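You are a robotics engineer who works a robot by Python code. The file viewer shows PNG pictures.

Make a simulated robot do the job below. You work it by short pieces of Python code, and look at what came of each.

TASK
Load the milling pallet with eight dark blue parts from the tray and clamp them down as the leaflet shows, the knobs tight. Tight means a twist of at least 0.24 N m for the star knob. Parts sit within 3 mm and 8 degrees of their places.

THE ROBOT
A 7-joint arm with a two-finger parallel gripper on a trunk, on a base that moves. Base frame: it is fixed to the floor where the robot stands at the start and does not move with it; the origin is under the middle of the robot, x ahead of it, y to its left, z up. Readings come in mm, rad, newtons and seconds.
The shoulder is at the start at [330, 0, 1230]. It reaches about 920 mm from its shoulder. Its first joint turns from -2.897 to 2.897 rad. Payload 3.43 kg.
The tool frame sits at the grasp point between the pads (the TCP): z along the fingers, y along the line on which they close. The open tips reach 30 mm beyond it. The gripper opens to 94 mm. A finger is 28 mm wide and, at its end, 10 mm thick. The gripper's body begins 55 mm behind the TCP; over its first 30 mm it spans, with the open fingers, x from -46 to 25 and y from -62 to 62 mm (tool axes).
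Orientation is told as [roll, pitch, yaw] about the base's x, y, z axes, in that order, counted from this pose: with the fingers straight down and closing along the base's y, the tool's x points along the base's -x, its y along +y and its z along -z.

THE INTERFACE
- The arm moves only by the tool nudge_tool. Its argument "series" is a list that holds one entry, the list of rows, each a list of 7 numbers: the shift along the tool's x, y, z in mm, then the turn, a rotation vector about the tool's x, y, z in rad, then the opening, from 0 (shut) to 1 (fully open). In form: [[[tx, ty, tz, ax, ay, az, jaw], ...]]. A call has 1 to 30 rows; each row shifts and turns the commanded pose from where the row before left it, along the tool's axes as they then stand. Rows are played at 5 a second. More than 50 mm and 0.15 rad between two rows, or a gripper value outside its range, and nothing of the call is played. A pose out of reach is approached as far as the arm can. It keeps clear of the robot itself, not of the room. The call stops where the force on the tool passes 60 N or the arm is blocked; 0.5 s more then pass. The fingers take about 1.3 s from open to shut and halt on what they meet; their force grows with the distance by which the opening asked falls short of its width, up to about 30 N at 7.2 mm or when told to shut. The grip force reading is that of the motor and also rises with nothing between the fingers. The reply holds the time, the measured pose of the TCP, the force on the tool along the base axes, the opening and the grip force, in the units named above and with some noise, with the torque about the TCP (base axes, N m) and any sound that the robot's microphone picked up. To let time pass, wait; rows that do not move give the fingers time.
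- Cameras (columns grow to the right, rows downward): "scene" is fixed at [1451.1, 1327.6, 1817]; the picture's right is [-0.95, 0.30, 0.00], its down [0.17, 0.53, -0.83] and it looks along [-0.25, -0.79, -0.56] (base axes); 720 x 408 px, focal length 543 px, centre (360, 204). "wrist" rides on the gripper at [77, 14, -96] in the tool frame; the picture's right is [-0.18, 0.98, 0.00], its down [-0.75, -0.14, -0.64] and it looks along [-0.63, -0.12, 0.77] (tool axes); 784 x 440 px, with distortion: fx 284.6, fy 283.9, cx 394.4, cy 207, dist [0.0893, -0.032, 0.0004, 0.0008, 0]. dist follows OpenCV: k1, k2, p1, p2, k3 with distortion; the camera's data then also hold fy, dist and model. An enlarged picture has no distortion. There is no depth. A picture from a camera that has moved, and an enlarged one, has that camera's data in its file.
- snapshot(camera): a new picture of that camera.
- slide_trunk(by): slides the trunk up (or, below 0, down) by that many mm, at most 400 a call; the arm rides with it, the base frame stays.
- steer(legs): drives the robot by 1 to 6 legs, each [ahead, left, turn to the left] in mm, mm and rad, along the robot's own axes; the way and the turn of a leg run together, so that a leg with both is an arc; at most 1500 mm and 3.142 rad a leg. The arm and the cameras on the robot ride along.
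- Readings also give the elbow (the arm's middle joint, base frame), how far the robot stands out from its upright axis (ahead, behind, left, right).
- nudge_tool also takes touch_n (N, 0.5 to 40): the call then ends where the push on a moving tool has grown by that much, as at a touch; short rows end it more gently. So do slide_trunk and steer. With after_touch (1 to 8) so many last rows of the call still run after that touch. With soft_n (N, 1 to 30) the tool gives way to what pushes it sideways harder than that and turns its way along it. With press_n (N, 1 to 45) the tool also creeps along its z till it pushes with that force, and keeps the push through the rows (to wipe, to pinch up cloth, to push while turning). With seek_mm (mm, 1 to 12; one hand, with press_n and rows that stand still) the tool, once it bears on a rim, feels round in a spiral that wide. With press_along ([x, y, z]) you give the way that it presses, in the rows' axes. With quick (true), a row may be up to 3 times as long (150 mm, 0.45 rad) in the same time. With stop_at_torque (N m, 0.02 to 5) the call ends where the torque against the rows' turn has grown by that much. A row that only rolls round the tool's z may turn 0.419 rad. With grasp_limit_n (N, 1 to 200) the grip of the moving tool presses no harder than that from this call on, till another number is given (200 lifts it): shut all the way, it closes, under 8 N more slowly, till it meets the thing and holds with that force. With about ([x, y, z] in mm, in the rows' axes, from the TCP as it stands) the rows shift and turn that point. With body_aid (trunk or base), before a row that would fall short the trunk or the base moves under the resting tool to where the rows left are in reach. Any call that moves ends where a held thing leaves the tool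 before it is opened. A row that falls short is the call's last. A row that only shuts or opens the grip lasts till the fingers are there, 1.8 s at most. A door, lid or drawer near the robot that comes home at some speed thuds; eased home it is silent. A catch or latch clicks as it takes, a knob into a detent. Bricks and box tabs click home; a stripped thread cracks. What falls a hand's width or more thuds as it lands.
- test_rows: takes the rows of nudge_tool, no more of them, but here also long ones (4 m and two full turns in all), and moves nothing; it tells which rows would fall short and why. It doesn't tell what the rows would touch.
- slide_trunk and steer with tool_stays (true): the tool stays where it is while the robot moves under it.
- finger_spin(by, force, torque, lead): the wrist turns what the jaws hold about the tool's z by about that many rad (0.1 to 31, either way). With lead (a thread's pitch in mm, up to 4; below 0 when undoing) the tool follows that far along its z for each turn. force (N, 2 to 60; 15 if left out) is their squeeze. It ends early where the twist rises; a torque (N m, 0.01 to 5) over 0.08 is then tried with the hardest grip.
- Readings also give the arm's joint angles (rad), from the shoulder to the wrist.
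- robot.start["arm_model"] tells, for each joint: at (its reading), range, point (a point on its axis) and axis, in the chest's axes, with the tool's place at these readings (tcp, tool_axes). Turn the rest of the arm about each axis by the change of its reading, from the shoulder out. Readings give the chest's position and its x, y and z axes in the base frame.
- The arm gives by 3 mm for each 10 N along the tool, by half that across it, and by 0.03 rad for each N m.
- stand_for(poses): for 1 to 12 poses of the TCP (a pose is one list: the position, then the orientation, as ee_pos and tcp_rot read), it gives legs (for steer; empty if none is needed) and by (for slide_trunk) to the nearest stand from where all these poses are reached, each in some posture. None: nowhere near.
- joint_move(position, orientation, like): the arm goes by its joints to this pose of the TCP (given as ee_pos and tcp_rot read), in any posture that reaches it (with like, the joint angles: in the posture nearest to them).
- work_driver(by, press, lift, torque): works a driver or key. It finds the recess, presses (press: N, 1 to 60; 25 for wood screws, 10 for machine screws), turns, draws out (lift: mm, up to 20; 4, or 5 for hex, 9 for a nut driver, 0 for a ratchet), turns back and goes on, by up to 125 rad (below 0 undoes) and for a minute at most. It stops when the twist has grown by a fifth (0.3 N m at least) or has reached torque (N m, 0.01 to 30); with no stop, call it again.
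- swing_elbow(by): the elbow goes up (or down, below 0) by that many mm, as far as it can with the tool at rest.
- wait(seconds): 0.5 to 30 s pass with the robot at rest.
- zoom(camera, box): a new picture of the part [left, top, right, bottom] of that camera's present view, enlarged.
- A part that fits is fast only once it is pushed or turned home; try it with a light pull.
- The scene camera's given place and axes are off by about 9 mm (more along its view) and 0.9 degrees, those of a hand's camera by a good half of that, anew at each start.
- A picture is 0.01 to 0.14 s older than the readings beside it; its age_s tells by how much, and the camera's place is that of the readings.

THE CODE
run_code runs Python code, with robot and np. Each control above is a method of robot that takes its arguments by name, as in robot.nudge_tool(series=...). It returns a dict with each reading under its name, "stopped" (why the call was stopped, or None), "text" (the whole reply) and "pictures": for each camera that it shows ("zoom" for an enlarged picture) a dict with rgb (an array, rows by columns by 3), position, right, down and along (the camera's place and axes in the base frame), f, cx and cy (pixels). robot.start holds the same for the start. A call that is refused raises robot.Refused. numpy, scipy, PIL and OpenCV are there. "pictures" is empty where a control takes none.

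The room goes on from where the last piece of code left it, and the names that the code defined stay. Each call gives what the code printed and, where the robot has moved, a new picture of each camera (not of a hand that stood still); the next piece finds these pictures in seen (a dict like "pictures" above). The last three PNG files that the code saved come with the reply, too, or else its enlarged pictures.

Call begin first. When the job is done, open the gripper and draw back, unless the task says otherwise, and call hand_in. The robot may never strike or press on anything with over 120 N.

Request:
begin()

```text
The code runs in /workdir/runs/start0.
t: 0.0
ee_pos: [448.6, 311.7, 1230.9]
tcp_rot: [0.001, 0.0, 0.001]
wrist_force: [-0.7, 0.1, -0.2]
ft_torque: [0.01, -0.01, 0.01]
width: 94.2
grip_force: 0.1
joint angles: [-2.155, 1.667, 1.033, 1.995, -1.904, -2.011, 0.058]
elbow: [154.7, 325.8, 1284.8]
trunk travel left (down, up): [-425.0, 185.0]
robot x, y, heading: [0.2, 2.2, -0.0]
stands out: [550.0, 450.0, 431.0, 333.0]
chest position: [329.7, -0.3, 1230.5]
chest axes: [[1.0, 0.0, -0.0001], [0.0, 1.0, -0.0001], [0.0001, 0.0001, 1.0]]
at 0 s; pictures: scene, wrist
```

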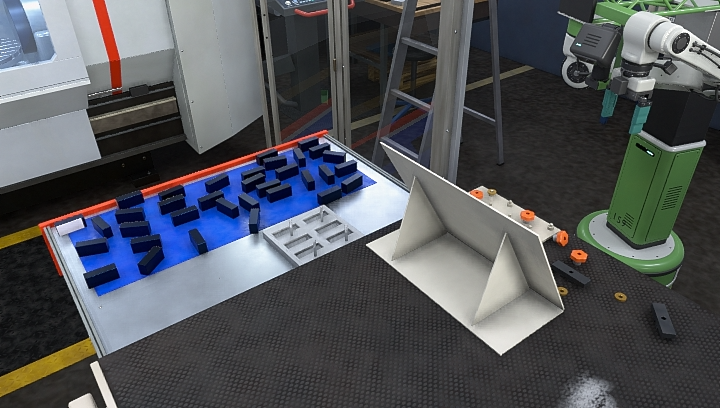

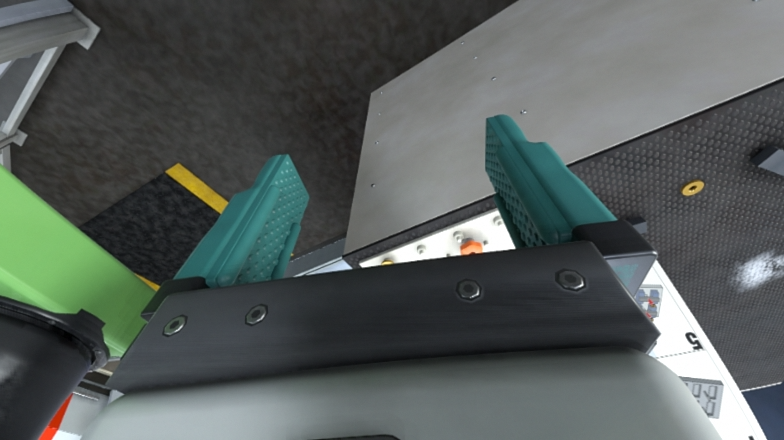

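```python
import json
from PIL import Image
print({k:v for k,v in robot.start.items() if k not in ('pictures',)})
for k,p in robot.start['pictures'].items():
    print(k,{a:b for a,b in p.items() if a!='rgb'})
def zm(cam,box,name):
    r=robot.zoom(camera=cam,box=box)
    p=r['pictures']['zoom']
    Image.fromarray(p['rgb']).save(name)
    return p
z1=zm('scene',[240,180,400,280],'z1.png')
z2=zm('scene',[440,160,700,350],'z2.png')
z3=zm('scene',[30,110,400,320],'z3.png')
print(z1['rgb'].shape, {a:b for a,b in z1.items() if a!='rgb'})
```

```text
{'stopped': None, 'text': 't: 0.0\nee_pos: [448.6, 311.7, 1230.9]\ntcp_rot: [0.001, 0.0, 0.001]\nwrist_force: [-0.7, 0.1, -0.2]\nft_torque: [0.01, -0.01, 0.01]\nwidth: 94.2\ngrip_force: 0.1\njoint angles: [-2.155, 1.667, 1.033, 1.995, -1.904, -2.011, 0.058]\nelbow: [154.7, 325.8, 1284.8]\ntrunk travel left (down, up): [-425.0, 185.0]\nrobot x, y, heading: [0.2, 2.2, -0.0]\nstands out: [550.0, 450.0, 431.0, 333.0]\nchest position: [329.7, -0.3, 1230.5]\nchest axes: [[1.0, 0.0, -0.0001], [0.0, 1.0, -0.0001], [0.0001, 0.0001, 1.0]]', 't': 0.0, 'ee_pos': [448.6, 311.7, 1230.9], 'tcp_rot': [0.001, 0.0, 0.001], 'wrist_force': [-0.7, 0.1, -0.2], 'ft_torque': [0.01, -0.01, 0.01], 'width': 94.2, 'grip_force': 0.1, 'joint angles': [-2.155, 1.667, 1.033, 1.995, -1.904, -2.011, 0.058], 'elbow': [154.7, 325.8, 1284.8], 'trunk travel left (down, up)': [-425.0, 185.0], 'robot x, y, heading': [0.2, 2.2, -0.0], 'stands out': [550.0, 450.0, 431.0, 333.0], 'chest position': [329.7, -0.3, 1230.5], 'chest axes': [[1.0, 0.0, -0.0001], [0.0, 1.0, -0.0001], [0.0001, 0.0001, 1.0]], 'arm_model': {'at': [-2.15513, 1.66627, 1.03341, 1.99526, -1.90503, -2.00992, 0.05777], 'range': [[-2.86234, 2.86234], [-1.15192, 2.16421], [-2.56563, 2.56563], [0.03491, 2.56563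], [-2.86234, 2.86234], [-2.00713, 2.00713], [-3.00197, 3.00197]], 'point': [[-0.1, -0.2, 100.2], [-0.1, -0.2, 0.2], [-61.2, 92.2, 10.9], [-175.9, 324.1, 54.8], [-88.1, 364.7, 110.7], [117.8, 312.0, 205.8], [117.8, 312.0, 135.8]], 'axis': [[0.0001, 0.0001, -1.0], [0.8341, 0.5517, 0.0001], [-0.5492, 0.8303, 0.0954], [0.3819, 0.3509, -0.855], [0.9036, 0.0527, 0.4252], [0.0583, -0.9983, 0.0], [0.0, 0.0, -1.0]], 'slides': [False, False, False, False, False, False, False], 'tcp': [117.8, 312.0, 0.8], 'tool_axes': [[-1.0, -0.0005, 0.0], [-0.0005, 1.0, 0.0], [0.0, 0.0, -1.0]]}}
scene {'position': array([1451.1, 1327.6, 1817. ]), 'right': array([-0.9535,  0.3013,  0.    ]), 'down': array([ 0.1678,  0.5309, -0.8307]), 'along': array([-0.2503, -0.7921, -0.5567]), 'f': 542.6, 'cx': 360.0, 'cy': 204.0, 'age_s': 0.116}
wrist {'position': array([ 372.1,  326. , 1326.2]), 'right': array([1.836e-01, 9.830e-01, 9.000e-04]), 'down': array([ 0.7533, -0.1413,  0.6423]), 'along': array([ 0.6316, -0.1173, -0.7664]), 'f': 284.6, 'cx': 394.4, 'cy': 207.0, 'fy': 283.9, 'dist': array([ 0.0893, -0.032 ,  0.0004,  0.0008,  0.    ]), 'model': 'radial', 'age_s': 0.105}
(408, 720, 3) {'position': array([1451.1, 1327.6, 1817. ]), 'right': array([-0.9535,  0.3013,  0.    ]), 'down': array([ 0.1678,  0.5309, -0.8307]), 'along': array([-0.2503, -0.7921, -0.5567]), 'f': 2213.6, 'cx': 523.2, 'cy': 97.9, 'age_s': 0.116}
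at 0 s; pictures: z1.png, z2.png, z3.png
```

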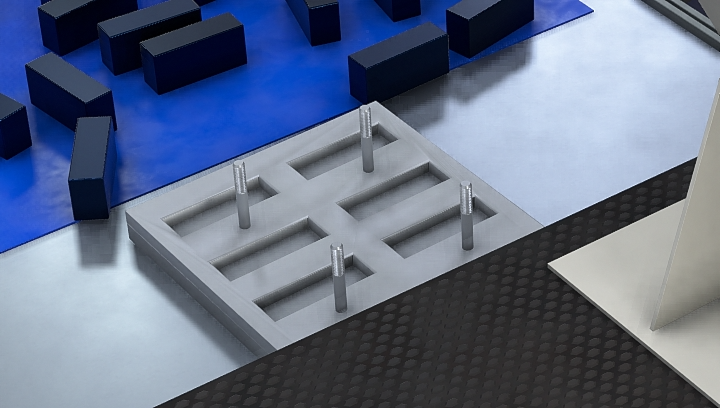

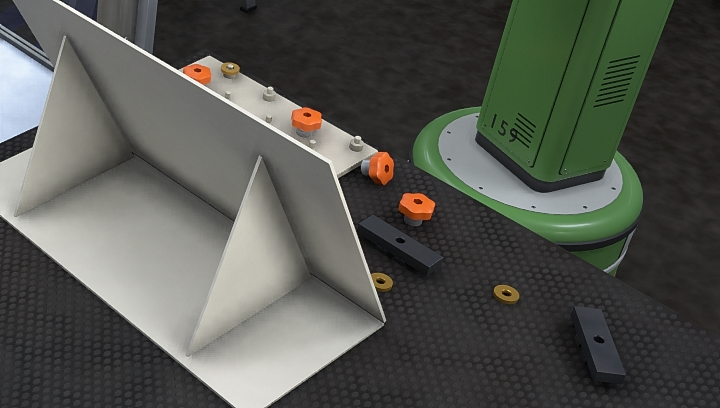

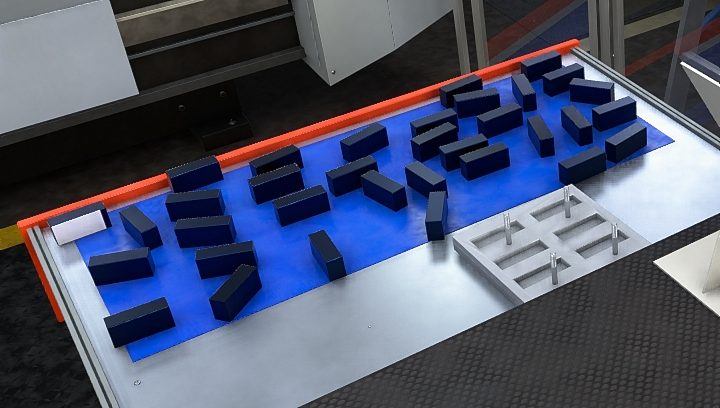

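```python
import cv2, time
from scipy.spatial.transform import Rotation as Rot
np.set_printoptions(precision=3,suppress=True,linewidth=160)
R0=np.diag([-1.,1.,-1.])
def rpy2R(r): return Rot.from_euler('xyz',r).as_matrix()@R0
def R2rpy(R): return Rot.from_matrix(R@R0).as_euler('xyz')
S={'last':robot.start}
def upd(r):
    if 'ee_pos' in r: S['last']=r
    return r
def pose():
    r=S['last']; return np.array(r['ee_pos'],float), rpy2R(r['tcp_rot'])
def brief(r):
    print('t',r.get('t'),'pos',r.get('ee_pos'),'rot',r.get('tcp_rot'),'F',r.get('wrist_force'),'T',r.get('ft_torque'),'w',r.get('width'),'gf',r.get('grip_force'),'stop',r.get('stopped'))
    known=('t:','ee_pos','tcp_rot','wrist_force','ft_torque','width','grip_force','joint angles','elbow','trunk travel','robot x','stands out','chest')
    ex=[l for l in r['text'].split('\n') if not l.startswith(known)]
    if ex: print('   ',' | '.join(ex))
def ray(p,u,v):
    if 'dist' in p and p.get('dist') is not None:
        K=np.array([[p['f'],0,p['cx']],[0,p.get('fy',p['f']),p['cy']],[0,0,1]])
        xy=cv2.undistortPointsIter(np.array([[[u,v]]],float),K,np.array(p['dist'],float),None,None,(cv2.TERM_CRITERIA_COUNT|cv2.TERM_CRITERIA_EPS,50,1e-9))[0,0]
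    else: xy=np.array([(u-p['cx'])/p['f'],(v-p['cy'])/p.get('fy',p['f'])])
    d=np.array(p['along'])+xy[0]*np.array(p['right'])+xy[1]*np.array(p['down'])
    return np.array(p['position'],float), d/np.linalg.norm(d)
def onz(p,u,v,z):
    o,d=ray(p,u,v); return o+d*(z-o[2])/d[2]
def proj(p,X):
    X=np.atleast_2d(np.array(X,float))-np.array(p['position'])
    x=X@np.array(p['right']);y=X@np.array(p['down']);z=X@np.array(p['along'])
    x=x/z;y=y/z
    if 'dist' in p and p.get('dist') is not None:
        k1,k2,p1,p2,k3=p['dist'];r2=x*x+y*y;c=1+k1*r2+k2*r2**2+k3*r2**3
        x,y=x*c+2*p1*x*y+p2*(r2+2*x*x), y*c+p1*(r2+2*y*y)+2*p2*x*y
    return np.stack([p['f']*x+p['cx'],p.get('fy',p['f'])*y+p['cy']],-1)
def tri(obs):
    A=np.zeros((3,3));b=np.zeros(3);rs=[]
    for p,u,v in obs:
        o,d=ray(p,u,v);M=np.eye(3)-np.outer(d,d);A+=M;b+=M@o;rs.append((o,M))
    X=np.linalg.solve(A,b)
    return X,[round(float(np.linalg.norm(M@(X-o))),2) for o,M in rs]
sc=robot.start['pictures']['scene'];w0=robot.start['pictures']['wrist']
print('washer',tri([(sc,620.5,296.5),(w0,693,188)]))
print('knob',tri([(sc,528,215),(w0,471,247)]))
for n,(u,v) in dict(a=(380,141),b=(541,236),c=(565,309),d=(501,355),e=(366,244),f=(482,186),g=(561,229)).items():
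    print(n,onz(sc,u,v,950))
for z in (800,850,900):
    print(z,[onz(sc,u,v,z) for u,v in [(262,233),(323,205),(310,240),(40,225),(328,132),(97,297),(377,183)]])
print([onz(sc,u,v,950) for u,v in [(100,358),(400,221),(720,305),(600,252)]])
```

```text
washer (array([ 669.959,  675.96 , 1006.929]), [8.87, 8.87])
knob (array([ 709.951,  382.523, 1032.614]), [3.21, 3.21])
a [ 876.688 -259.725  950.   ]
b [651.691 382.456 950.   ]
c [752.533 632.104 950.   ]
d [954.389 704.692 950.   ]
e [1102.479  275.829  950.   ]
f [680.588 111.888 950.   ]
g [582.923 371.635 950.   ]
800 [array([1334.158,  -56.621,  800.   ]), array([1114.114, -151.117,  800.   ]), array([1199.594,   23.317,  800.   ]), array([2001.221, -311.837,  800.   ]), array([ 958.322, -677.643,  800.   ]), array([1801.154,   95.197,  800.   ]), array([ 895.306, -229.663,  800.   ])]
850 [array([1339.908,   11.433,  850.   ]), array([1130.682,  -78.417,  850.   ]), array([1211.959,   87.441,  850.   ]), array([1974.175, -231.235,  850.   ]), array([ 982.549, -579.056,  850.   ]), array([1783.944,  155.787,  850.   ]), array([ 922.632, -153.101,  850.   ])]
900 [array([1345.657,   79.488,  900.   ]), array([1147.249,   -5.717,  900.   ]), array([1224.324,  151.565,  900.   ]), array([1947.128, -150.633,  900.   ]), array([1006.776, -480.47 ,  900.   ]), array([1766.734,  216.377,  900.   ]), array([949.957, -76.539, 900.   ])]
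[array([1729.227,  467.9  ,  950.   ]), array([981.936, 206.882, 950.   ]), array([413.024, 726.252, 950.   ]), array([546.931, 485.805, 950.   ])]
at 0 s; pictures: none, as the robot has not moved
```

```python
S['jaw']=1.0
def rows_to(p0,Ra,p1,Rb,jaw,step=40.,astep=0.13,nmin=1):
    w=Rot.from_matrix(Ra.T@Rb).as_rotvec()
    n=int(max(nmin,np.ceil(np.linalg.norm(p1-p0)/step),np.ceil(np.linalg.norm(w)/astep)))
    rows=[];R=Ra.copy();dR=Rot.from_rotvec(w/n).as_matrix()
    for i in range(n):
        t=R.T@((p1-p0)/n)
        rows.append([*map(float,t),*map(float,w/n),float(jaw)]);R=R@dR
    return rows
def play(rows,quiet=False,**kw):
    r=None
    for i in range(0,len(rows),30):
        r=upd(robot.nudge_tool(series=[rows[i:i+30]],**kw))
        if r['stopped']: break
    if not quiet: brief(r)
    return r
def goto(p=None,rpy=None,R=None,jaw=None,step=40.,astep=0.13,quiet=False,hold=0,**kw):
    p0,Ra=pose()
    p1=p0 if p is None else np.array(p,float)
    Rb=R if R is not None else (Ra if rpy is None else rpy2R(rpy))
    if jaw is not None: S['jaw']=jaw
    rows=rows_to(p0,Ra,p1,Rb,S['jaw'],step,astep)+[[0,0,0,0,0,0,float(S['jaw'])]]*hold
    return play(rows,quiet=quiet,**kw)
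def test(p,rpy=None,R=None):
    p0,Ra=pose();Rb=R if R is not None else (Ra if rpy is None else rpy2R(rpy))
    rows=rows_to(p0,Ra,np.array(p,float),Rb,S['jaw'],step=80,astep=0.25)
    r=robot.test_rows(series=[rows[:30]]);return r['text']
def snap(cam='wrist'):
    return robot.snapshot(camera=cam)['pictures'][cam]
def save(p,name,rot=False):
    a=p['rgb'] if isinstance(p,dict) else p
    if rot: a=a[::-1,::-1]
    Image.fromarray(np.ascontiguousarray(a)).save(name)
r=upd(robot.slide_trunk(by=120));brief(r)
print(test([500,380,1330],[0,-0.7,0.33]))
```

```text
t 2.2 pos [447.7, 312.3, 1349.8] rot [0.001, 0.0, 0.001] F [-0.7, 0.3, 1.0] T [0.0, 0.02, -0.01] w 94.2 gf 0.1 stop None
every row is in reach
at 2 s; pictures: scene, wrist
```

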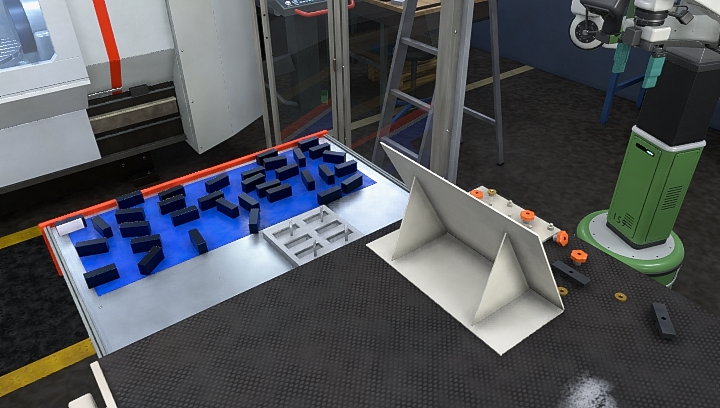

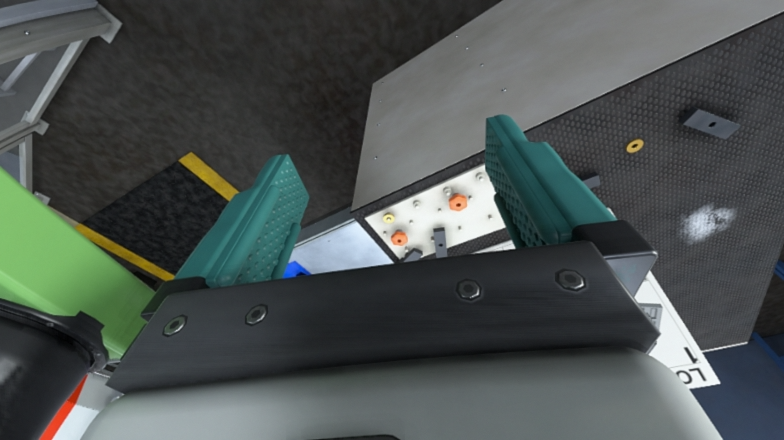

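```python
r=goto([560,380,1330],[0,-0.75,0.45])
print(r['joint angles'],r['elbow'])
wa=r['pictures']['wrist'];save(wa,'a.png',True)
```

```text
t 4.0 pos [561.7, 379.2, 1331.0] rot [-0.001, -0.75, 0.449] F [-1.1, 0.1, 0.1] T [-0.01, -0.01, -0.01] w 94.2 gf 0.1 stop None
    joints allow a turn about the tool's z of: [3.316, -2.618]
[-2.187, 1.478, 1.042, 2.084, -1.508, -1.365, -0.33] [142.1, 323.1, 1332.7]
Traceback (most recent call last):
  File "code4", line 3, in <module>
    wa=r['pictures']['wrist'];save(wa,'a.png',True)
       ~~~~~~~~~~~~~^^^^^^^^^
KeyError: 'wrist'
at 4 s; pictures: scene, wrist
```

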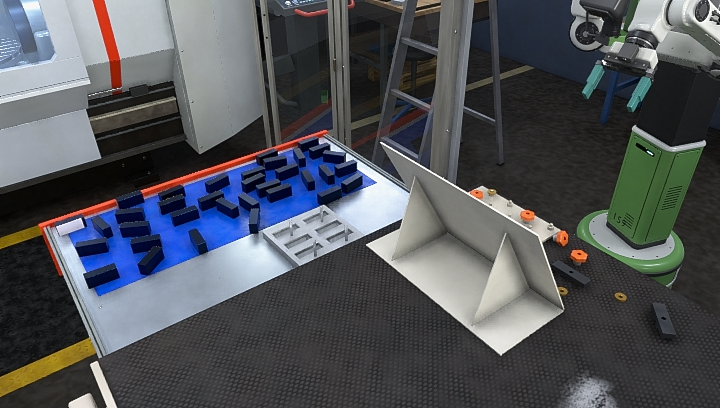

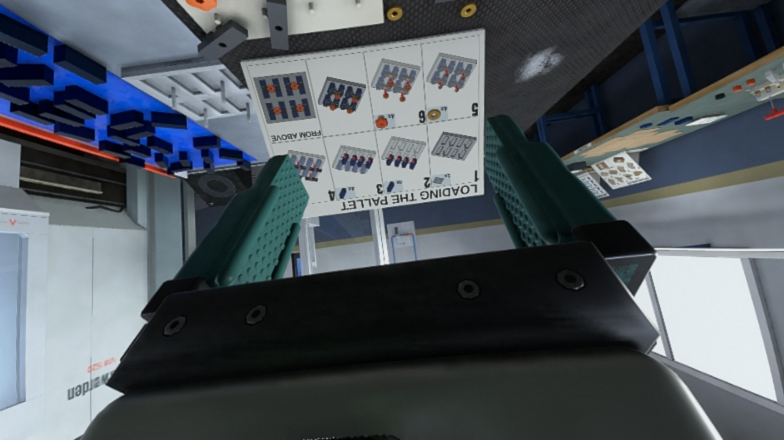

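```python
wa=seen['wrist']
def zw(box,name=None,rot=True,cam='wrist'):
    p=robot.zoom(camera=cam,box=[int(b) for b in box])['pictures']['zoom']
    if name: save(p,name,rot)
    return p
p=zw([230,15,500,225],'a.png')
p=zw([360,110,490,210],'b.png')
p=zw([250,120,380,215],'c.png')
```

```text
at 4 s; pictures: a.png, b.png, c.png
```

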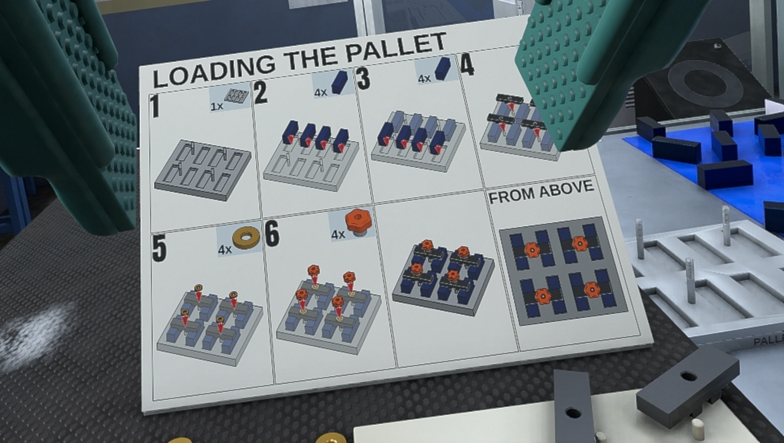

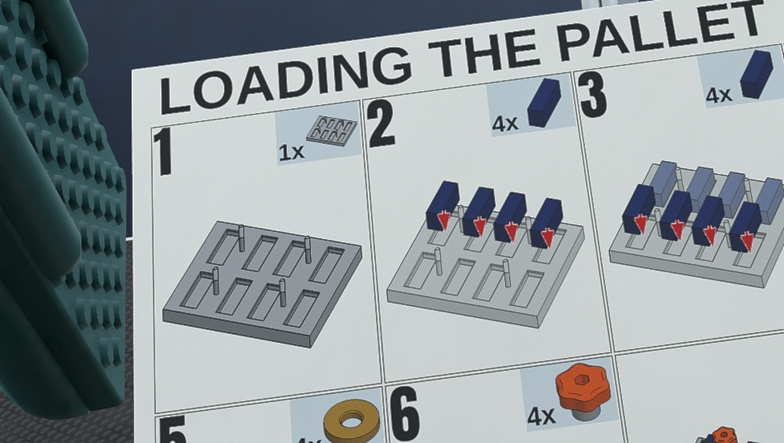

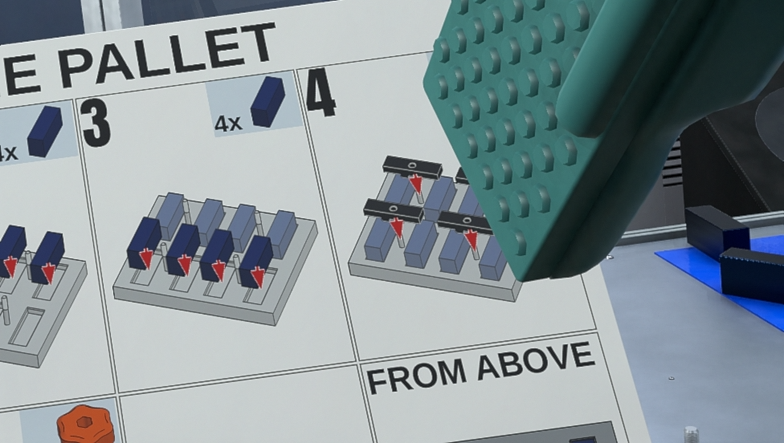

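```python
p=zw([360,40,490,135],'a.png')
p=zw([245,55,375,135],'b.png')
r=goto([560,380,1330],[0,-0.62,0.30])
wb=snap()
p=zw([270,130,440,260],'c.png')
```

```text
t 4.9 pos [557.8, 380.1, 1329.7] rot [0.002, -0.621, 0.301] F [-0.1, -0.1, 0.3] T [0.0, 0.01, 0.01] w 94.2 gf 0.0 stop None
    joints allow a turn about the tool's z of: [3.142, -2.793]
at 5 s; pictures: scene, wrist, a.png, b.png, c.png
```

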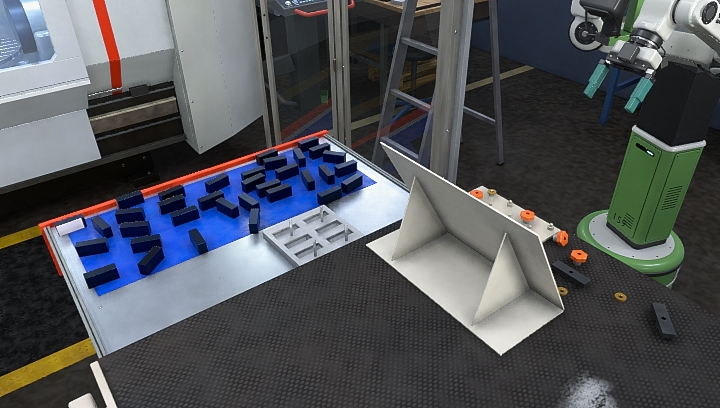

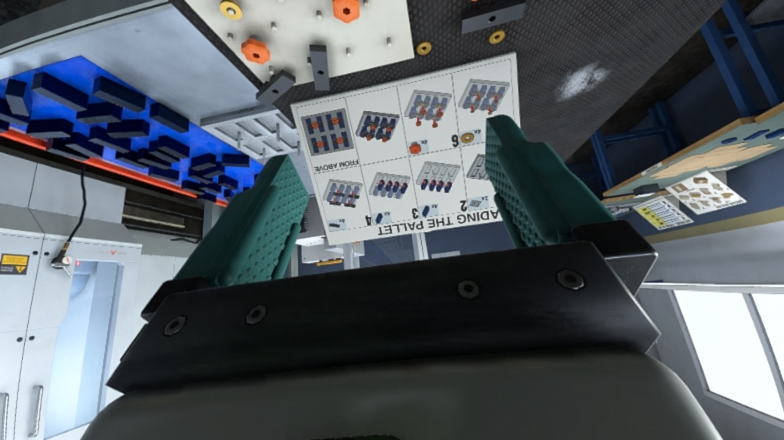

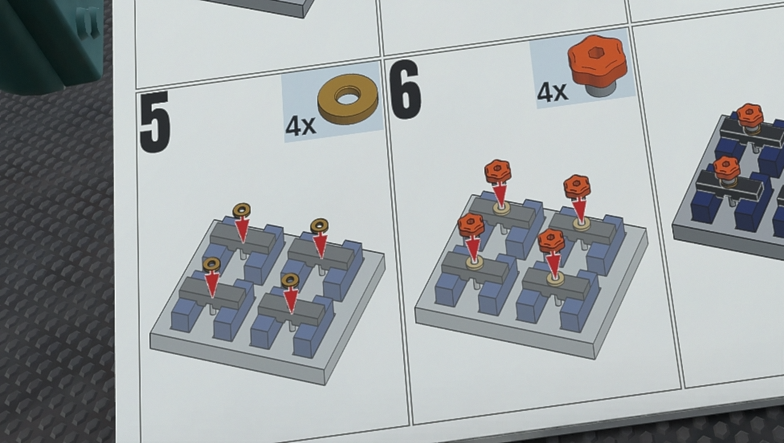

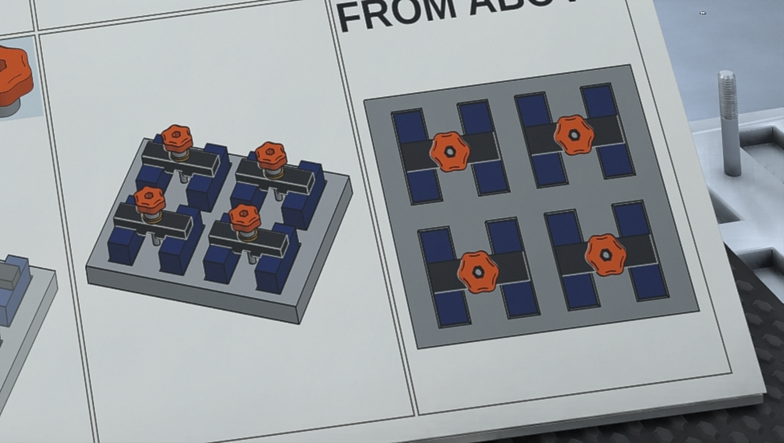

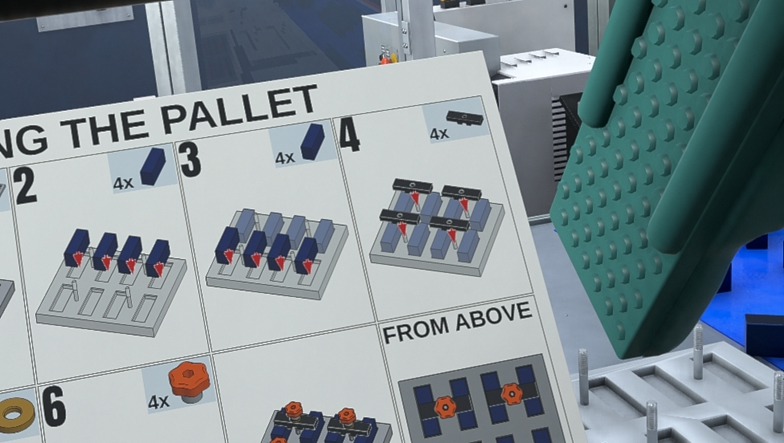

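```python
p=zw([315,170,385,235],'a.png')
p=zw([350,100,410,150],'b.png')
r=goto([680,400,1300],[0,-0.1,0.33])
wc=snap();save(wc,'c.png',True)
```

```text
t 6.4 pos [664.2, 398.6, 1303.3] rot [0.001, -0.165, 0.326] F [-0.4, -0.3, -0.8] T [-0.04, 0.01, -0.01] w 94.2 gf 0.1 stop None
    out of reach, approached as far as the arm can: row 5 (row 5: the arm would meet the robot's body; short by 17.0 mm and 0.07 rad) | joints allow a turn about the tool's z of: [0.524, -2.793]
at 6 s; pictures: scene, wrist, a.png, b.png, c.png
```

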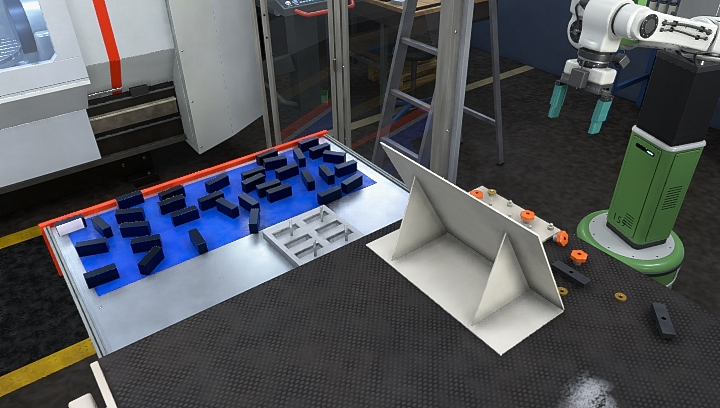

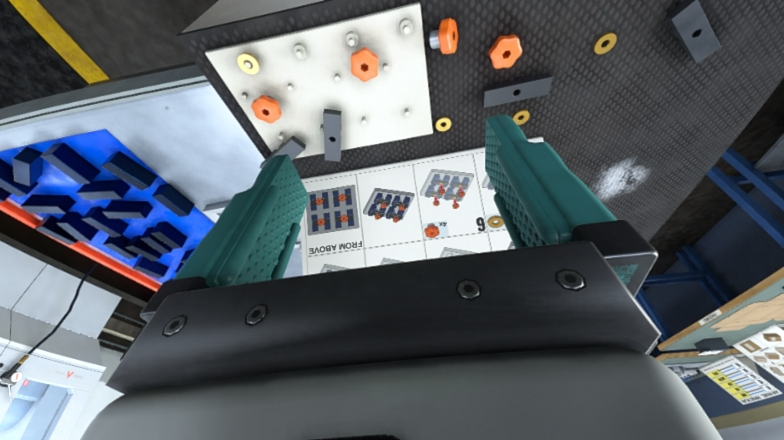

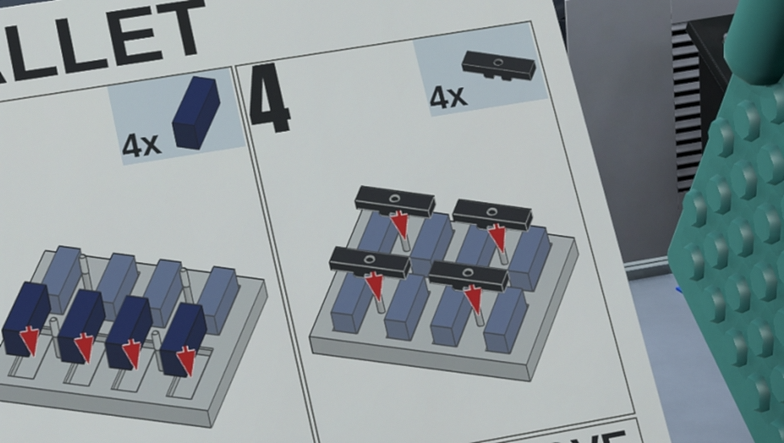

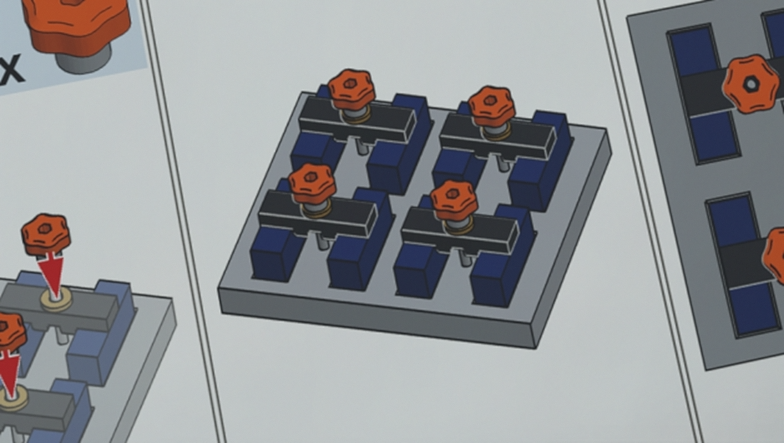

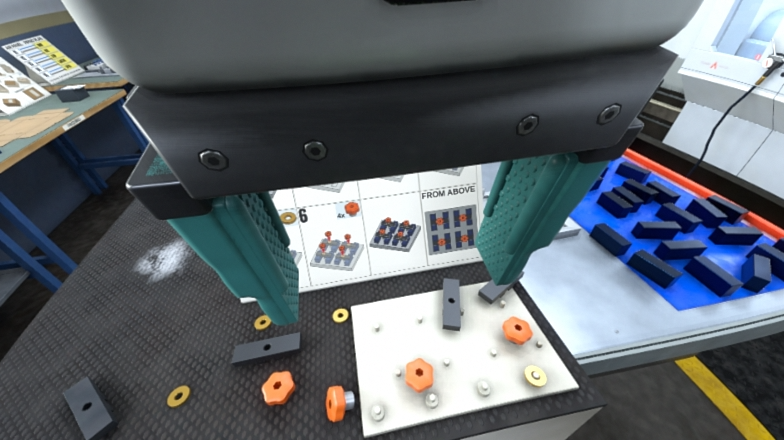

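```python
z_a=zw([210,30,390,180],'a.png')
z_b=zw([390,0,570,140],'b.png')
z_c=zw([570,0,750,100],'c.png')
```

```text
at 6 s; pictures: a.png, b.png, c.png
```

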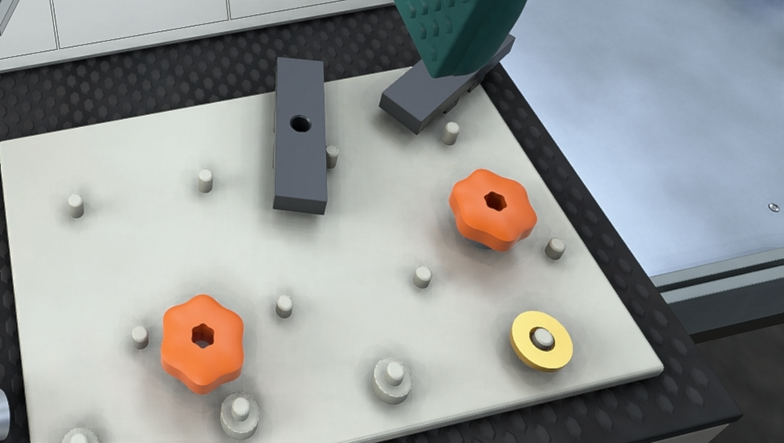

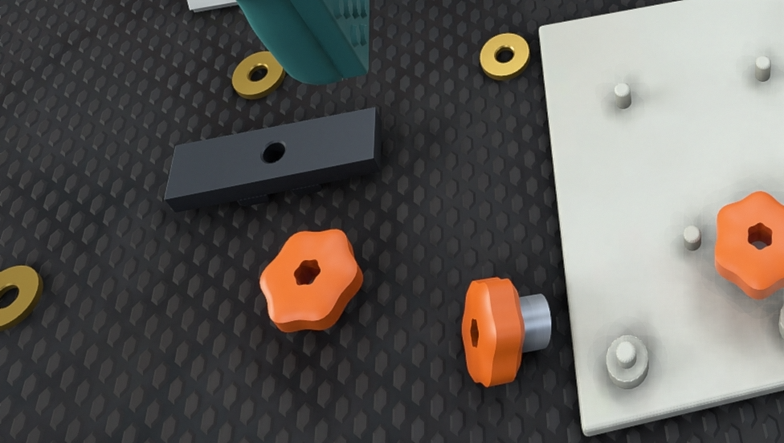

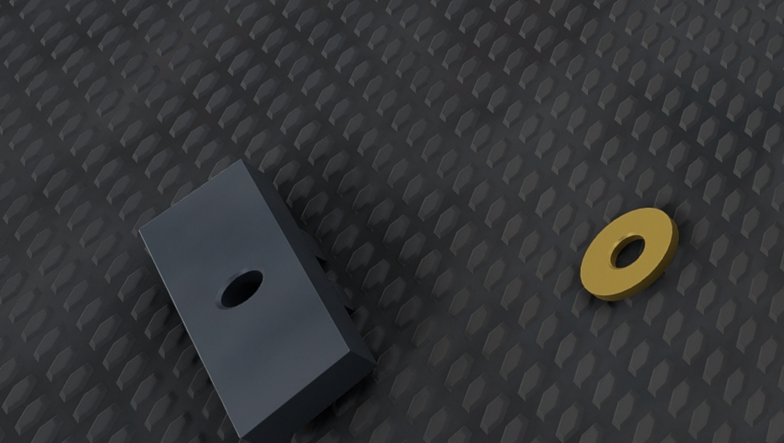

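```python
print('corner',tri([(w0,345,257),(wc,180,34)]))
print('washer3',tri([(w0,693,188),(wc,605,44)]))
print('knob',tri([(w0,471,247),(wc,364.5,66),(wb,347,10)]))
print('washer1',tri([(wc,443.5,124.5),(wb,423.5,48),(wa,395,14)]))
print('leaf TL',tri([(wa,483,194),(sc,541,236)]))
print('leaf TR',tri([(wb,329,246),(sc,380,141)]))
print('leaf BL',tri([(wa,485,29),(wb,517,52),(wc,542,138)]))
print('leaf BR',tri([(wa,241,61),(wb,291,104)]))
print('pallet corner',tri([(wb,199,122),(sc,323,205),(wa,120,70)]))
for z in (995,1005): print([onz(w0,u,v,z) for u,v in [(345,257),(784,80),(570,165)]],[onz(sc,u,v,z) for u,v in [(100,358),(400,221),(720,305),(600,252)]])
print(robot.start['arm_model'])
print(S['last']['text'])
```

```text
corner (array([ 736.173,  169.599, 1001.797]), [1.57, 1.57])
washer3 (array([ 680.403,  672.863, 1001.343]), [1.35, 1.35])
knob (array([ 733.783,  381.248, 1019.356]), [3.97, 1.98, 4.26])
washer1 (array([ 804.8  ,  501.422, 1011.553]), [0.74, 2.66, 2.11])
leaf TL (array([ 945.708,  717.599, 1265.637]), [8.53, 8.53])
leaf TR (array([1087.338,  322.174, 1268.143]), [0.27, 0.27])
leaf BL (array([ 814.187,  665.959, 1007.662]), [2.28, 2.47, 0.5])
leaf BR (array([ 886.754,  283.686, 1052.648]), [1.11, 1.11])
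pallet corner (array([1153.949,   25.375,  920.186]), [1.31, 1.02, 1.78])
[array([742.712, 168.078, 995.   ]), array([547.629, 713.532, 995.   ]), array([616.475, 515.689, 995.   ])] [array([1714.791,  512.521,  995.   ]), array([1006.287,  265.05 ,  995.   ]), array([466.903, 757.464, 995.   ]), array([593.86 , 529.497, 995.   ])]
[array([ 731.522,  172.846, 1005.   ]), array([ 542.329,  701.831, 1005.   ]), array([ 609.096,  509.962, 1005.   ])] [array([1711.583,  522.437, 1005.   ]), array([1011.698,  277.977, 1005.   ]), array([ 478.876,  764.4  , 1005.   ]), array([ 604.289,  539.206, 1005.   ])]
{'at': [-2.15513, 1.66627, 1.03341, 1.99526, -1.90503, -2.00992, 0.05777], 'range': [[-2.86234, 2.86234], [-1.15192, 2.16421], [-2.56563, 2.56563], [0.03491, 2.56563], [-2.86234, 2.86234], [-2.00713, 2.00713], [-3.00197, 3.00197]], 'point': [[-0.1, -0.2, 100.2], [-0.1, -0.2, 0.2], [-61.2, 92.2, 10.9], [-175.9, 324.1, 54.8], [-88.1, 364.7, 110.7], [117.8, 312.0, 205.8], [117.8, 312.0, 135.8]], 'axis': [[0.0001, 0.0001, -1.0], [0.8341, 0.5517, 0.0001], [-0.5492, 0.8303, 0.0954], [0.3819, 0.3509, -0.855], [0.9036, 0.0527, 0.4252], [0.0583, -0.9983, 0.0], [0.0, 0.0, -1.0]], 'slides': [False, False, False, False, False, False, False], 'tcp': [117.8, 312.0, 0.8], 'tool_axes': [[-1.0, -0.0005, 0.0], [-0.0005, 1.0, 0.0], [0.0, 0.0, -1.0]]}
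t: 6.4
ee_pos: [664.2, 398.6, 1303.3]
tcp_rot: [0.001, -0.165, 0.326]
wrist_force: [-0.4, -0.3, -0.8]
ft_torque: [-0.04, 0.01, -0.01]
width: 94.2
grip_force: 0.1
joint angles: [-1.714, 1.745, 1.321, 1.513, -1.709, -1.663, -0.164]
elbow: [312.5, 364.1, 1418.2]
out of reach, approached as far as the arm can: row 5 (row 5: the arm would meet the robot's body; short by 17.0 mm and 0.07 rad)
joints allow a turn about the tool's z of: [0.524, -2.793]
trunk travel left (down, up): [-540.0, 70.0]
robot x, y, heading: [0.2, 2.2, -0.0]
stands out: [703.0, 450.0, 495.0, 333.0]
chest position: [330.2, -0.5, 1343.9]
chest axes: [[1.0, 0.0, -0.0002], [0.0, 1.0, -0.0001], [0.0002, 0.0001, 1.0]]
at 6 s; pictures: none, as the robot has not moved
```

```python
AM=robot.start['arm_model']
def fk(q,chest=None,cax=None):
    r=S['last']
    chest=np.array(r['chest position'] if chest is None else chest,float)
    C=np.array(r['chest axes'] if cax is None else cax,float).T
    R=np.eye(3);t=np.zeros(3);pts=[]
    for i in range(7):
        pt=np.array(AM['point'][i]);ax=np.array(AM['axis'][i]);ax=ax/np.linalg.norm(ax)
        pts.append(R@pt+t)
        Ri=Rot.from_rotvec(ax*(q[i]-AM['at'][i])).as_matrix()
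        t=R@(pt-Ri@pt)+t;R=R@Ri
    tcp=R@np.array(AM['tcp'])+t
    Rt=R@np.array(AM['tool_axes']).T
    return np.array([C@p+chest for p in pts+[tcp]]),C@Rt
print(fk(S['last']['joint angles']))
TH=0.34;TO=np.array([736.,170.,0])
def t2b(u,v,z=0): return TO+np.array([u*np.cos(TH)-v*np.sin(TH),u*np.sin(TH)+v*np.cos(TH),z])
def b2t(p):
    d=np.array(p,float)-TO;c,s=np.cos(TH),np.sin(TH)
    return np.stack([d[...,0]*c+d[...,1]*s,-d[...,0]*s+d[...,1]*c,d[...,2]],-1)
print('ladder foot',onz(w0,88,35,0),onz(w0,15,140,0),onz(sc,501,163,0))
print(test([700,50,1330],[0,-0.5,-0.7]))
p=zw([370,0,560,200],'a.png',False,'scene')
```

```text
(array([[ 330.12 ,   -0.69 , 1444.1  ],
       [ 330.097,   -0.695, 1344.1  ],
       [ 314.47 ,  107.775, 1363.478],
       [ 314.215,  364.541, 1417.627],
       [ 407.412,  416.816, 1450.243],
       [ 631.73 ,  387.106, 1505.149],
       [ 642.686,  390.753, 1436.108],
       [ 663.816,  397.785, 1302.957]]), array([[-0.934, -0.321,  0.157],
       [-0.316,  0.947,  0.052],
       [-0.165, -0.001, -0.986]]))
ladder foot [ 388.582 -884.518    0.   ] [  709.193 -1602.941     0.   ] [ -427.794 -1445.812     0.   ]
would fall short: row 4, 5 (row 4: the arm would meet the robot's body; short by 35.0 mm and 0.105 rad; another posture of the arm reaches the last pose; with body_aid the robot looks for a place from which the rows are in reach)
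at 6 s; pictures: scene, wrist, a.png
```

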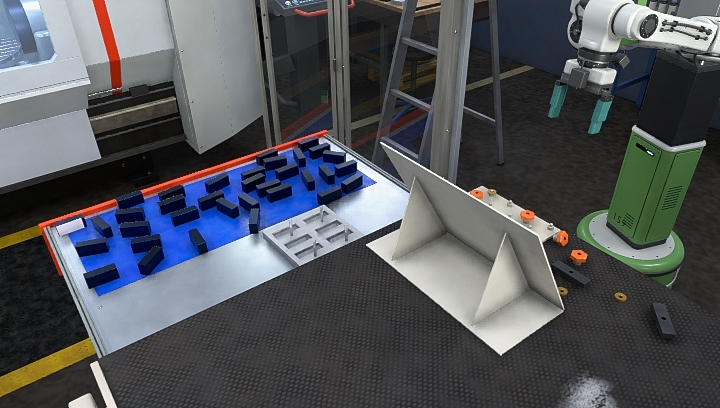

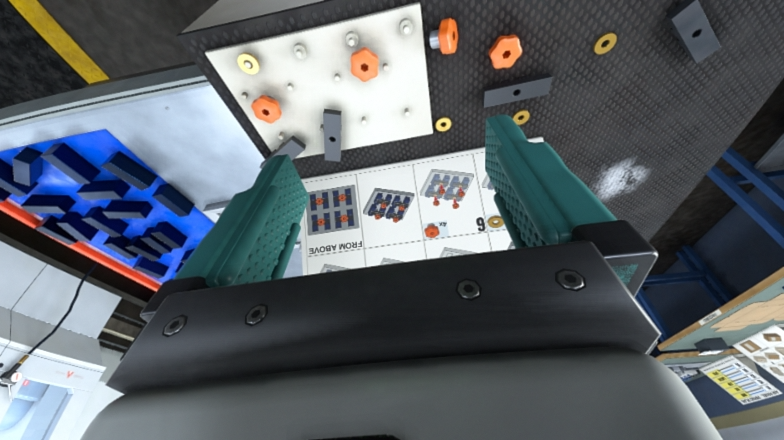

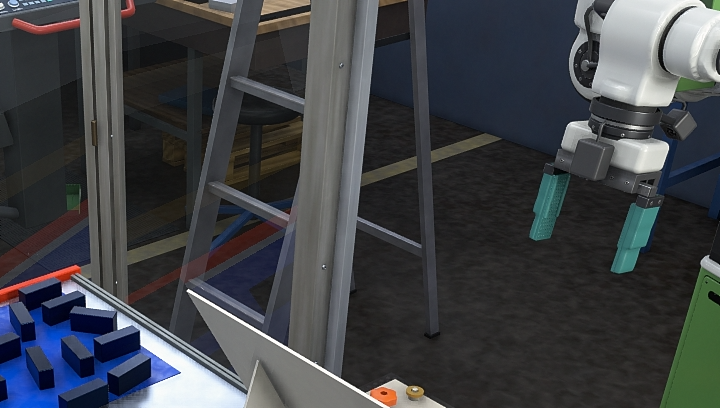

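```python
from scipy.optimize import least_squares
LO=np.array([a for a,b in AM['range']]);HI=np.array([b for a,b in AM['range']])
def ik(p,R,q0,chest=None,cax=None,w=1.0):
    def f(q):
        P,Rt=fk(q,chest,cax)
        return np.r_[P[-1]-p,300*Rot.from_matrix(Rt.T@R).as_rotvec(),w*(q-q0)]
    s=least_squares(f,np.clip(q0,LO+1e-3,HI-1e-3),bounds=(LO,HI))
    return s.x,np.linalg.norm(s.fun[:6])
r=upd(robot.slide_trunk(by=50));brief(r)
print(r['chest position'],r['joint angles'])
for p in ([800,100,1250],[750,0,1250],[700,-50,1250]):
  for q0 in ([1.0,1.4,-1.3,1.5,1.5,-1.5,0.],):
    q,e=ik(np.array(p,float),rpy2R([0,0,0.0]),np.array(q0));print(p,q,e,fk(q)[0][3])
```

```text
t 7.6 pos [664.5, 397.6, 1352.1] rot [0.001, -0.166, 0.326] F [0.3, -0.6, 0.0] T [0.0, 0.04, 0.01] w 94.2 gf 0.0 stop None
[330.3, 0.2, 1393.4] [-1.714, 1.747, 1.321, 1.517, -1.709, -1.66, -0.168]
[800, 100, 1250] [ 0.678  1.616 -1.425  2.062  1.68  -1.677  1.393] 0.008002148938286793 [ 641.901 -203.456 1416.017]
[750, 0, 1250] [ 0.988  1.63  -1.408  2.278  1.722 -1.655  1.301] 0.008160654958321504 [ 564.863 -288.431 1421.744]
[700, -50, 1250] [ 1.192  1.641 -1.387  2.432  1.756 -1.636  1.253] 0.008381639615854083 [ 501.236 -329.704 1426.633]
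at 8 s; pictures: scene, wrist
```

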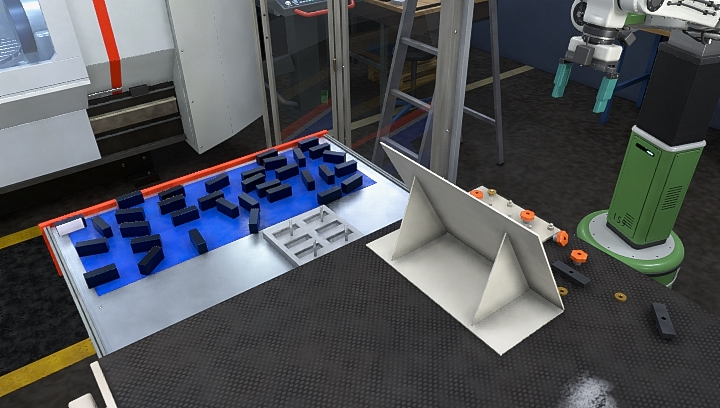

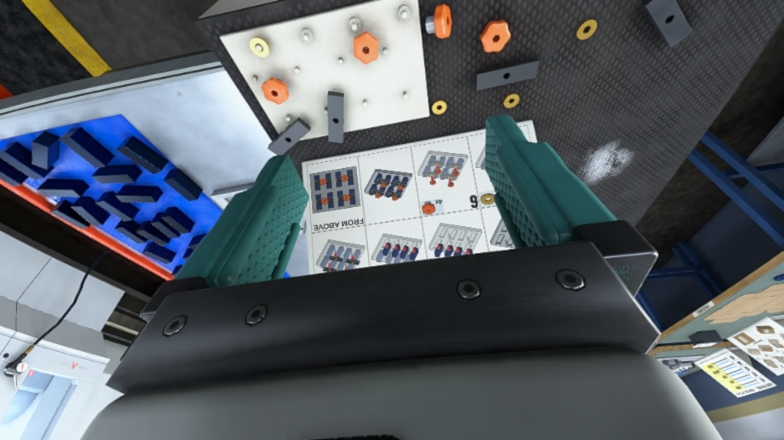

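```python
try:
    r=upd(robot.joint_move(position=[730,0,1280],orientation=[0,0,0.0],like=[1.05,1.63,-1.4,2.3,1.72,-1.65,1.3]));brief(r)
    print(r['joint angles'],r['elbow'])
except robot.Refused as e: print(e)
```

```text
it found no way there; nothing moved
at 8 s; pictures: scene, wrist
```

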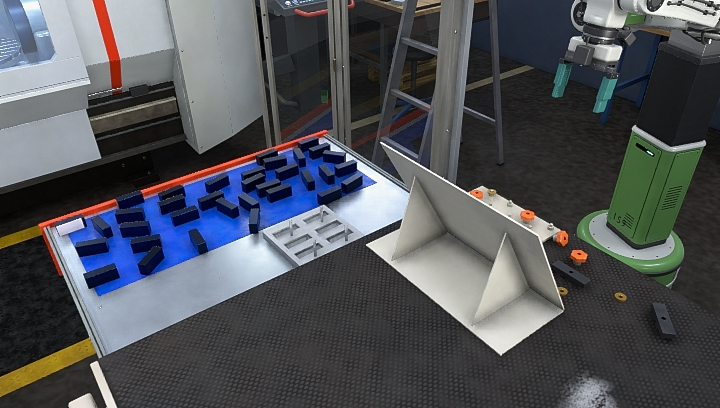

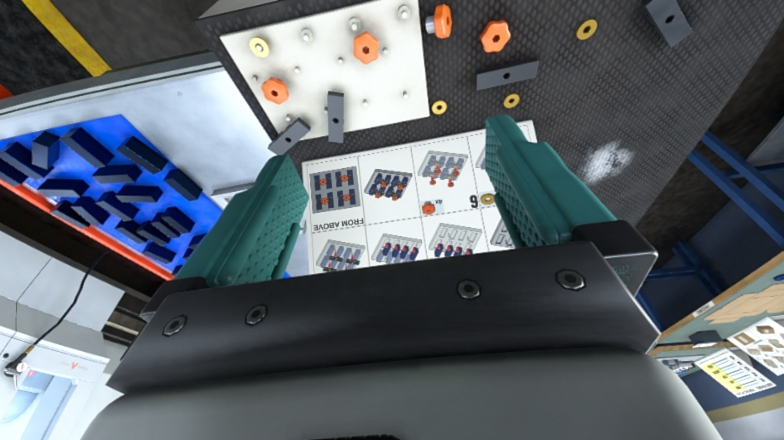

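```python
pw=np.array([900,-60,1240.]);Rw=rpy2R([0,-1.0,0])
cands=[]
for q0 in ([-1.0,1.4,1.1,1.8,-1.2,-1.0,0.],[-0.5,0.9,0.5,1.9,-0.6,-1.2,0.],[0.1,0.7,0,1.9,0,-1.2,0.],[0.7,0.9,-0.5,1.9,0.6,-1.2,0.],[1.1,1.4,-1.1,1.8,1.2,-1.0,0.6]):
    q,e=ik(pw,Rw,np.array(q0));P=fk(q)[0];cands.append(q);print(q,round(e,3),'elbow',P[3],'wrist',P[5])
print(test(pw,R=Rw))
```

```text
[-0.809  1.074  1.18   2.069 -0.43  -1.509 -0.849] 0.008 elbow [ 585.151  217.155 1229.567] wrist [ 727.502  -59.993 1350.765]
[-0.496  0.621  0.608  2.122 -0.165 -1.631 -0.308] 0.004 elbow [ 552.375   95.769 1109.822] wrist [ 727.501  -59.996 1350.762]
[ 0.025  0.475 -0.044  2.156 -0.001 -1.631  0.024] 0.002 elbow [ 533.263   -3.47  1080.845] wrist [ 727.5    -60.    1350.761]
[ 0.559  0.517 -0.681  2.182  0.125 -1.588  0.299] 0.004 elbow [ 519.822  -90.781 1085.605] wrist [ 727.501  -60.004 1350.762]
[ 1.114  1.025 -1.507  2.222  0.331 -1.346  0.948] 0.008 elbow [ 504.323 -269.146 1203.097] wrist [ 727.503  -60.006 1350.767]
would fall short: row 2, 3, 4, 5, 6, 7 (row 2: the arm would meet the robot's body; short by 57.0 mm and 0.105 rad; another posture of the arm reaches the last pose; with body_aid the robot looks for a place from which the rows are in reach)
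at 8 s; pictures: scene, wrist
```

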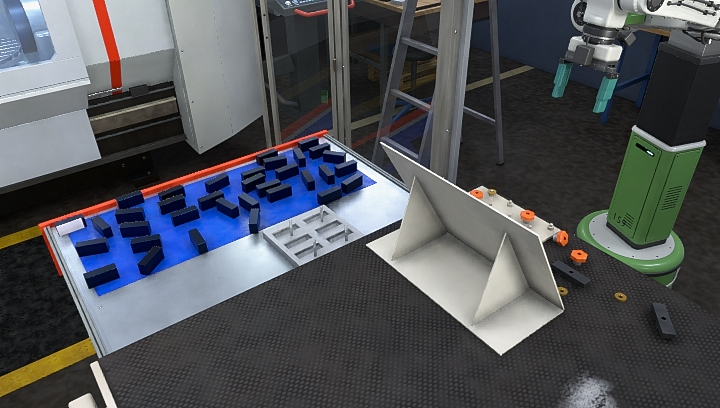

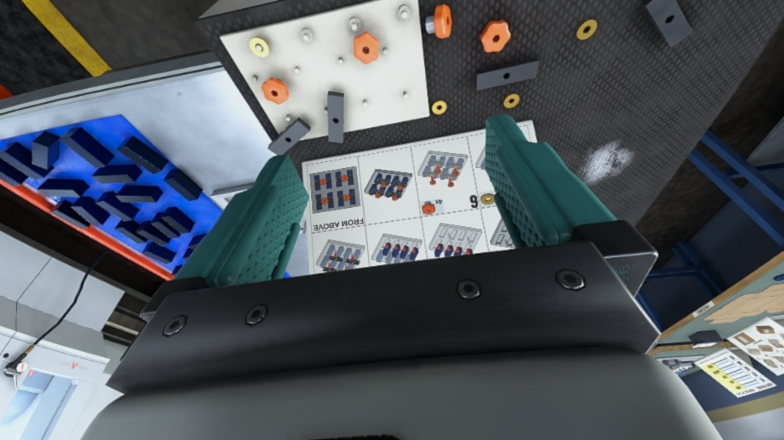

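```python
def jm(p,rpy,like=None):
    try:
        kw={} if like is None else {'like':[float(x) for x in like]}
        r=upd(robot.joint_move(position=[float(x) for x in p],orientation=[float(x) for x in rpy],**kw));brief(r)
        print('   q',r['joint angles'],'elbow',r['elbow']);return r
    except robot.Refused as e:
        print('refused',e);return None
qa=np.array(S['last']['joint angles'])
for s in np.linspace(0,1,6): print(b2t(fk(qa+(cands[0]-qa)*s)[0][-1]))
for q in (cands[0],cands[2],cands[4]):
    if jm(pw,[0,-1.0,0],q) is None: break
```

```text
[   8.475  238.239 1353.029]
[  61.482  157.852 1302.785]
[ 100.448   60.418 1265.531]
[ 118.836  -49.5   1242.494]
[ 111.73  -163.725 1234.193]
[  77.914 -271.523 1240.001]
t 11.0 pos [899.9, -60.1, 1239.5] rot [-0.002, -1.0, 0.0] F [-0.7, 0.3, 0.9] T [0.02, 0.0, 0.01] w 94.2 gf 0.0 stop None
   q [-0.817, 1.11, 1.206, 2.066, -0.449, -1.496, -0.885] elbow [589.9, 222.9, 1242.4]
t 11.3 pos [900.0, -59.8, 1239.5] rot [-0.001, -0.998, 0.0] F [0.3, -0.6, -0.1] T [-0.01, 0.0, -0.01] w 94.2 gf 0.0 stop None
   q [-0.819, 1.112, 1.206, 2.066, -0.449, -1.494, -0.885] elbow [589.9, 222.9, 1242.4]
refused it found no way there; nothing moved
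at 11 s; pictures: scene, wrist
```

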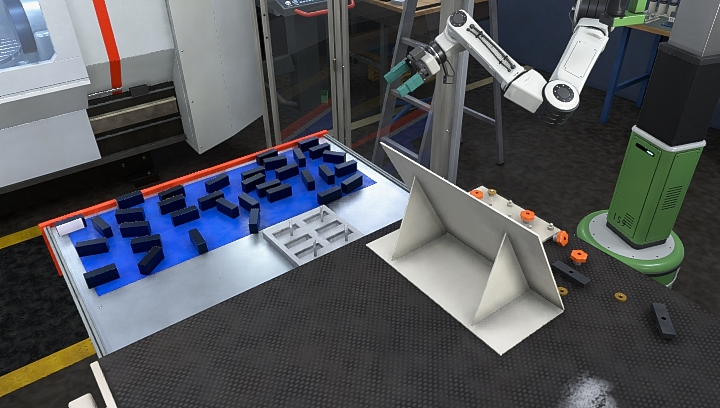

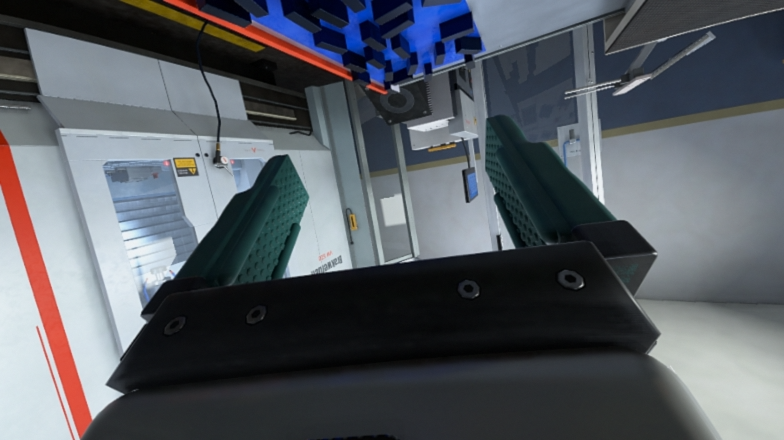

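```python
r=upd(robot.swing_elbow(by=-170));brief(r);print(r['joint angles'],r['elbow'])
```

```text
t 13.5 pos [900.6, -58.9, 1239.1] rot [-0.001, -0.998, 0.0] F [0.0, 0.5, 0.3] T [0.0, 0.01, 0.02] w 94.2 gf 0.1 stop None
[-0.162, 0.496, 0.18, 2.143, -0.051, -1.63, -0.073] [539.4, 29.4, 1086.5]
at 14 s; pictures: scene, wrist
```

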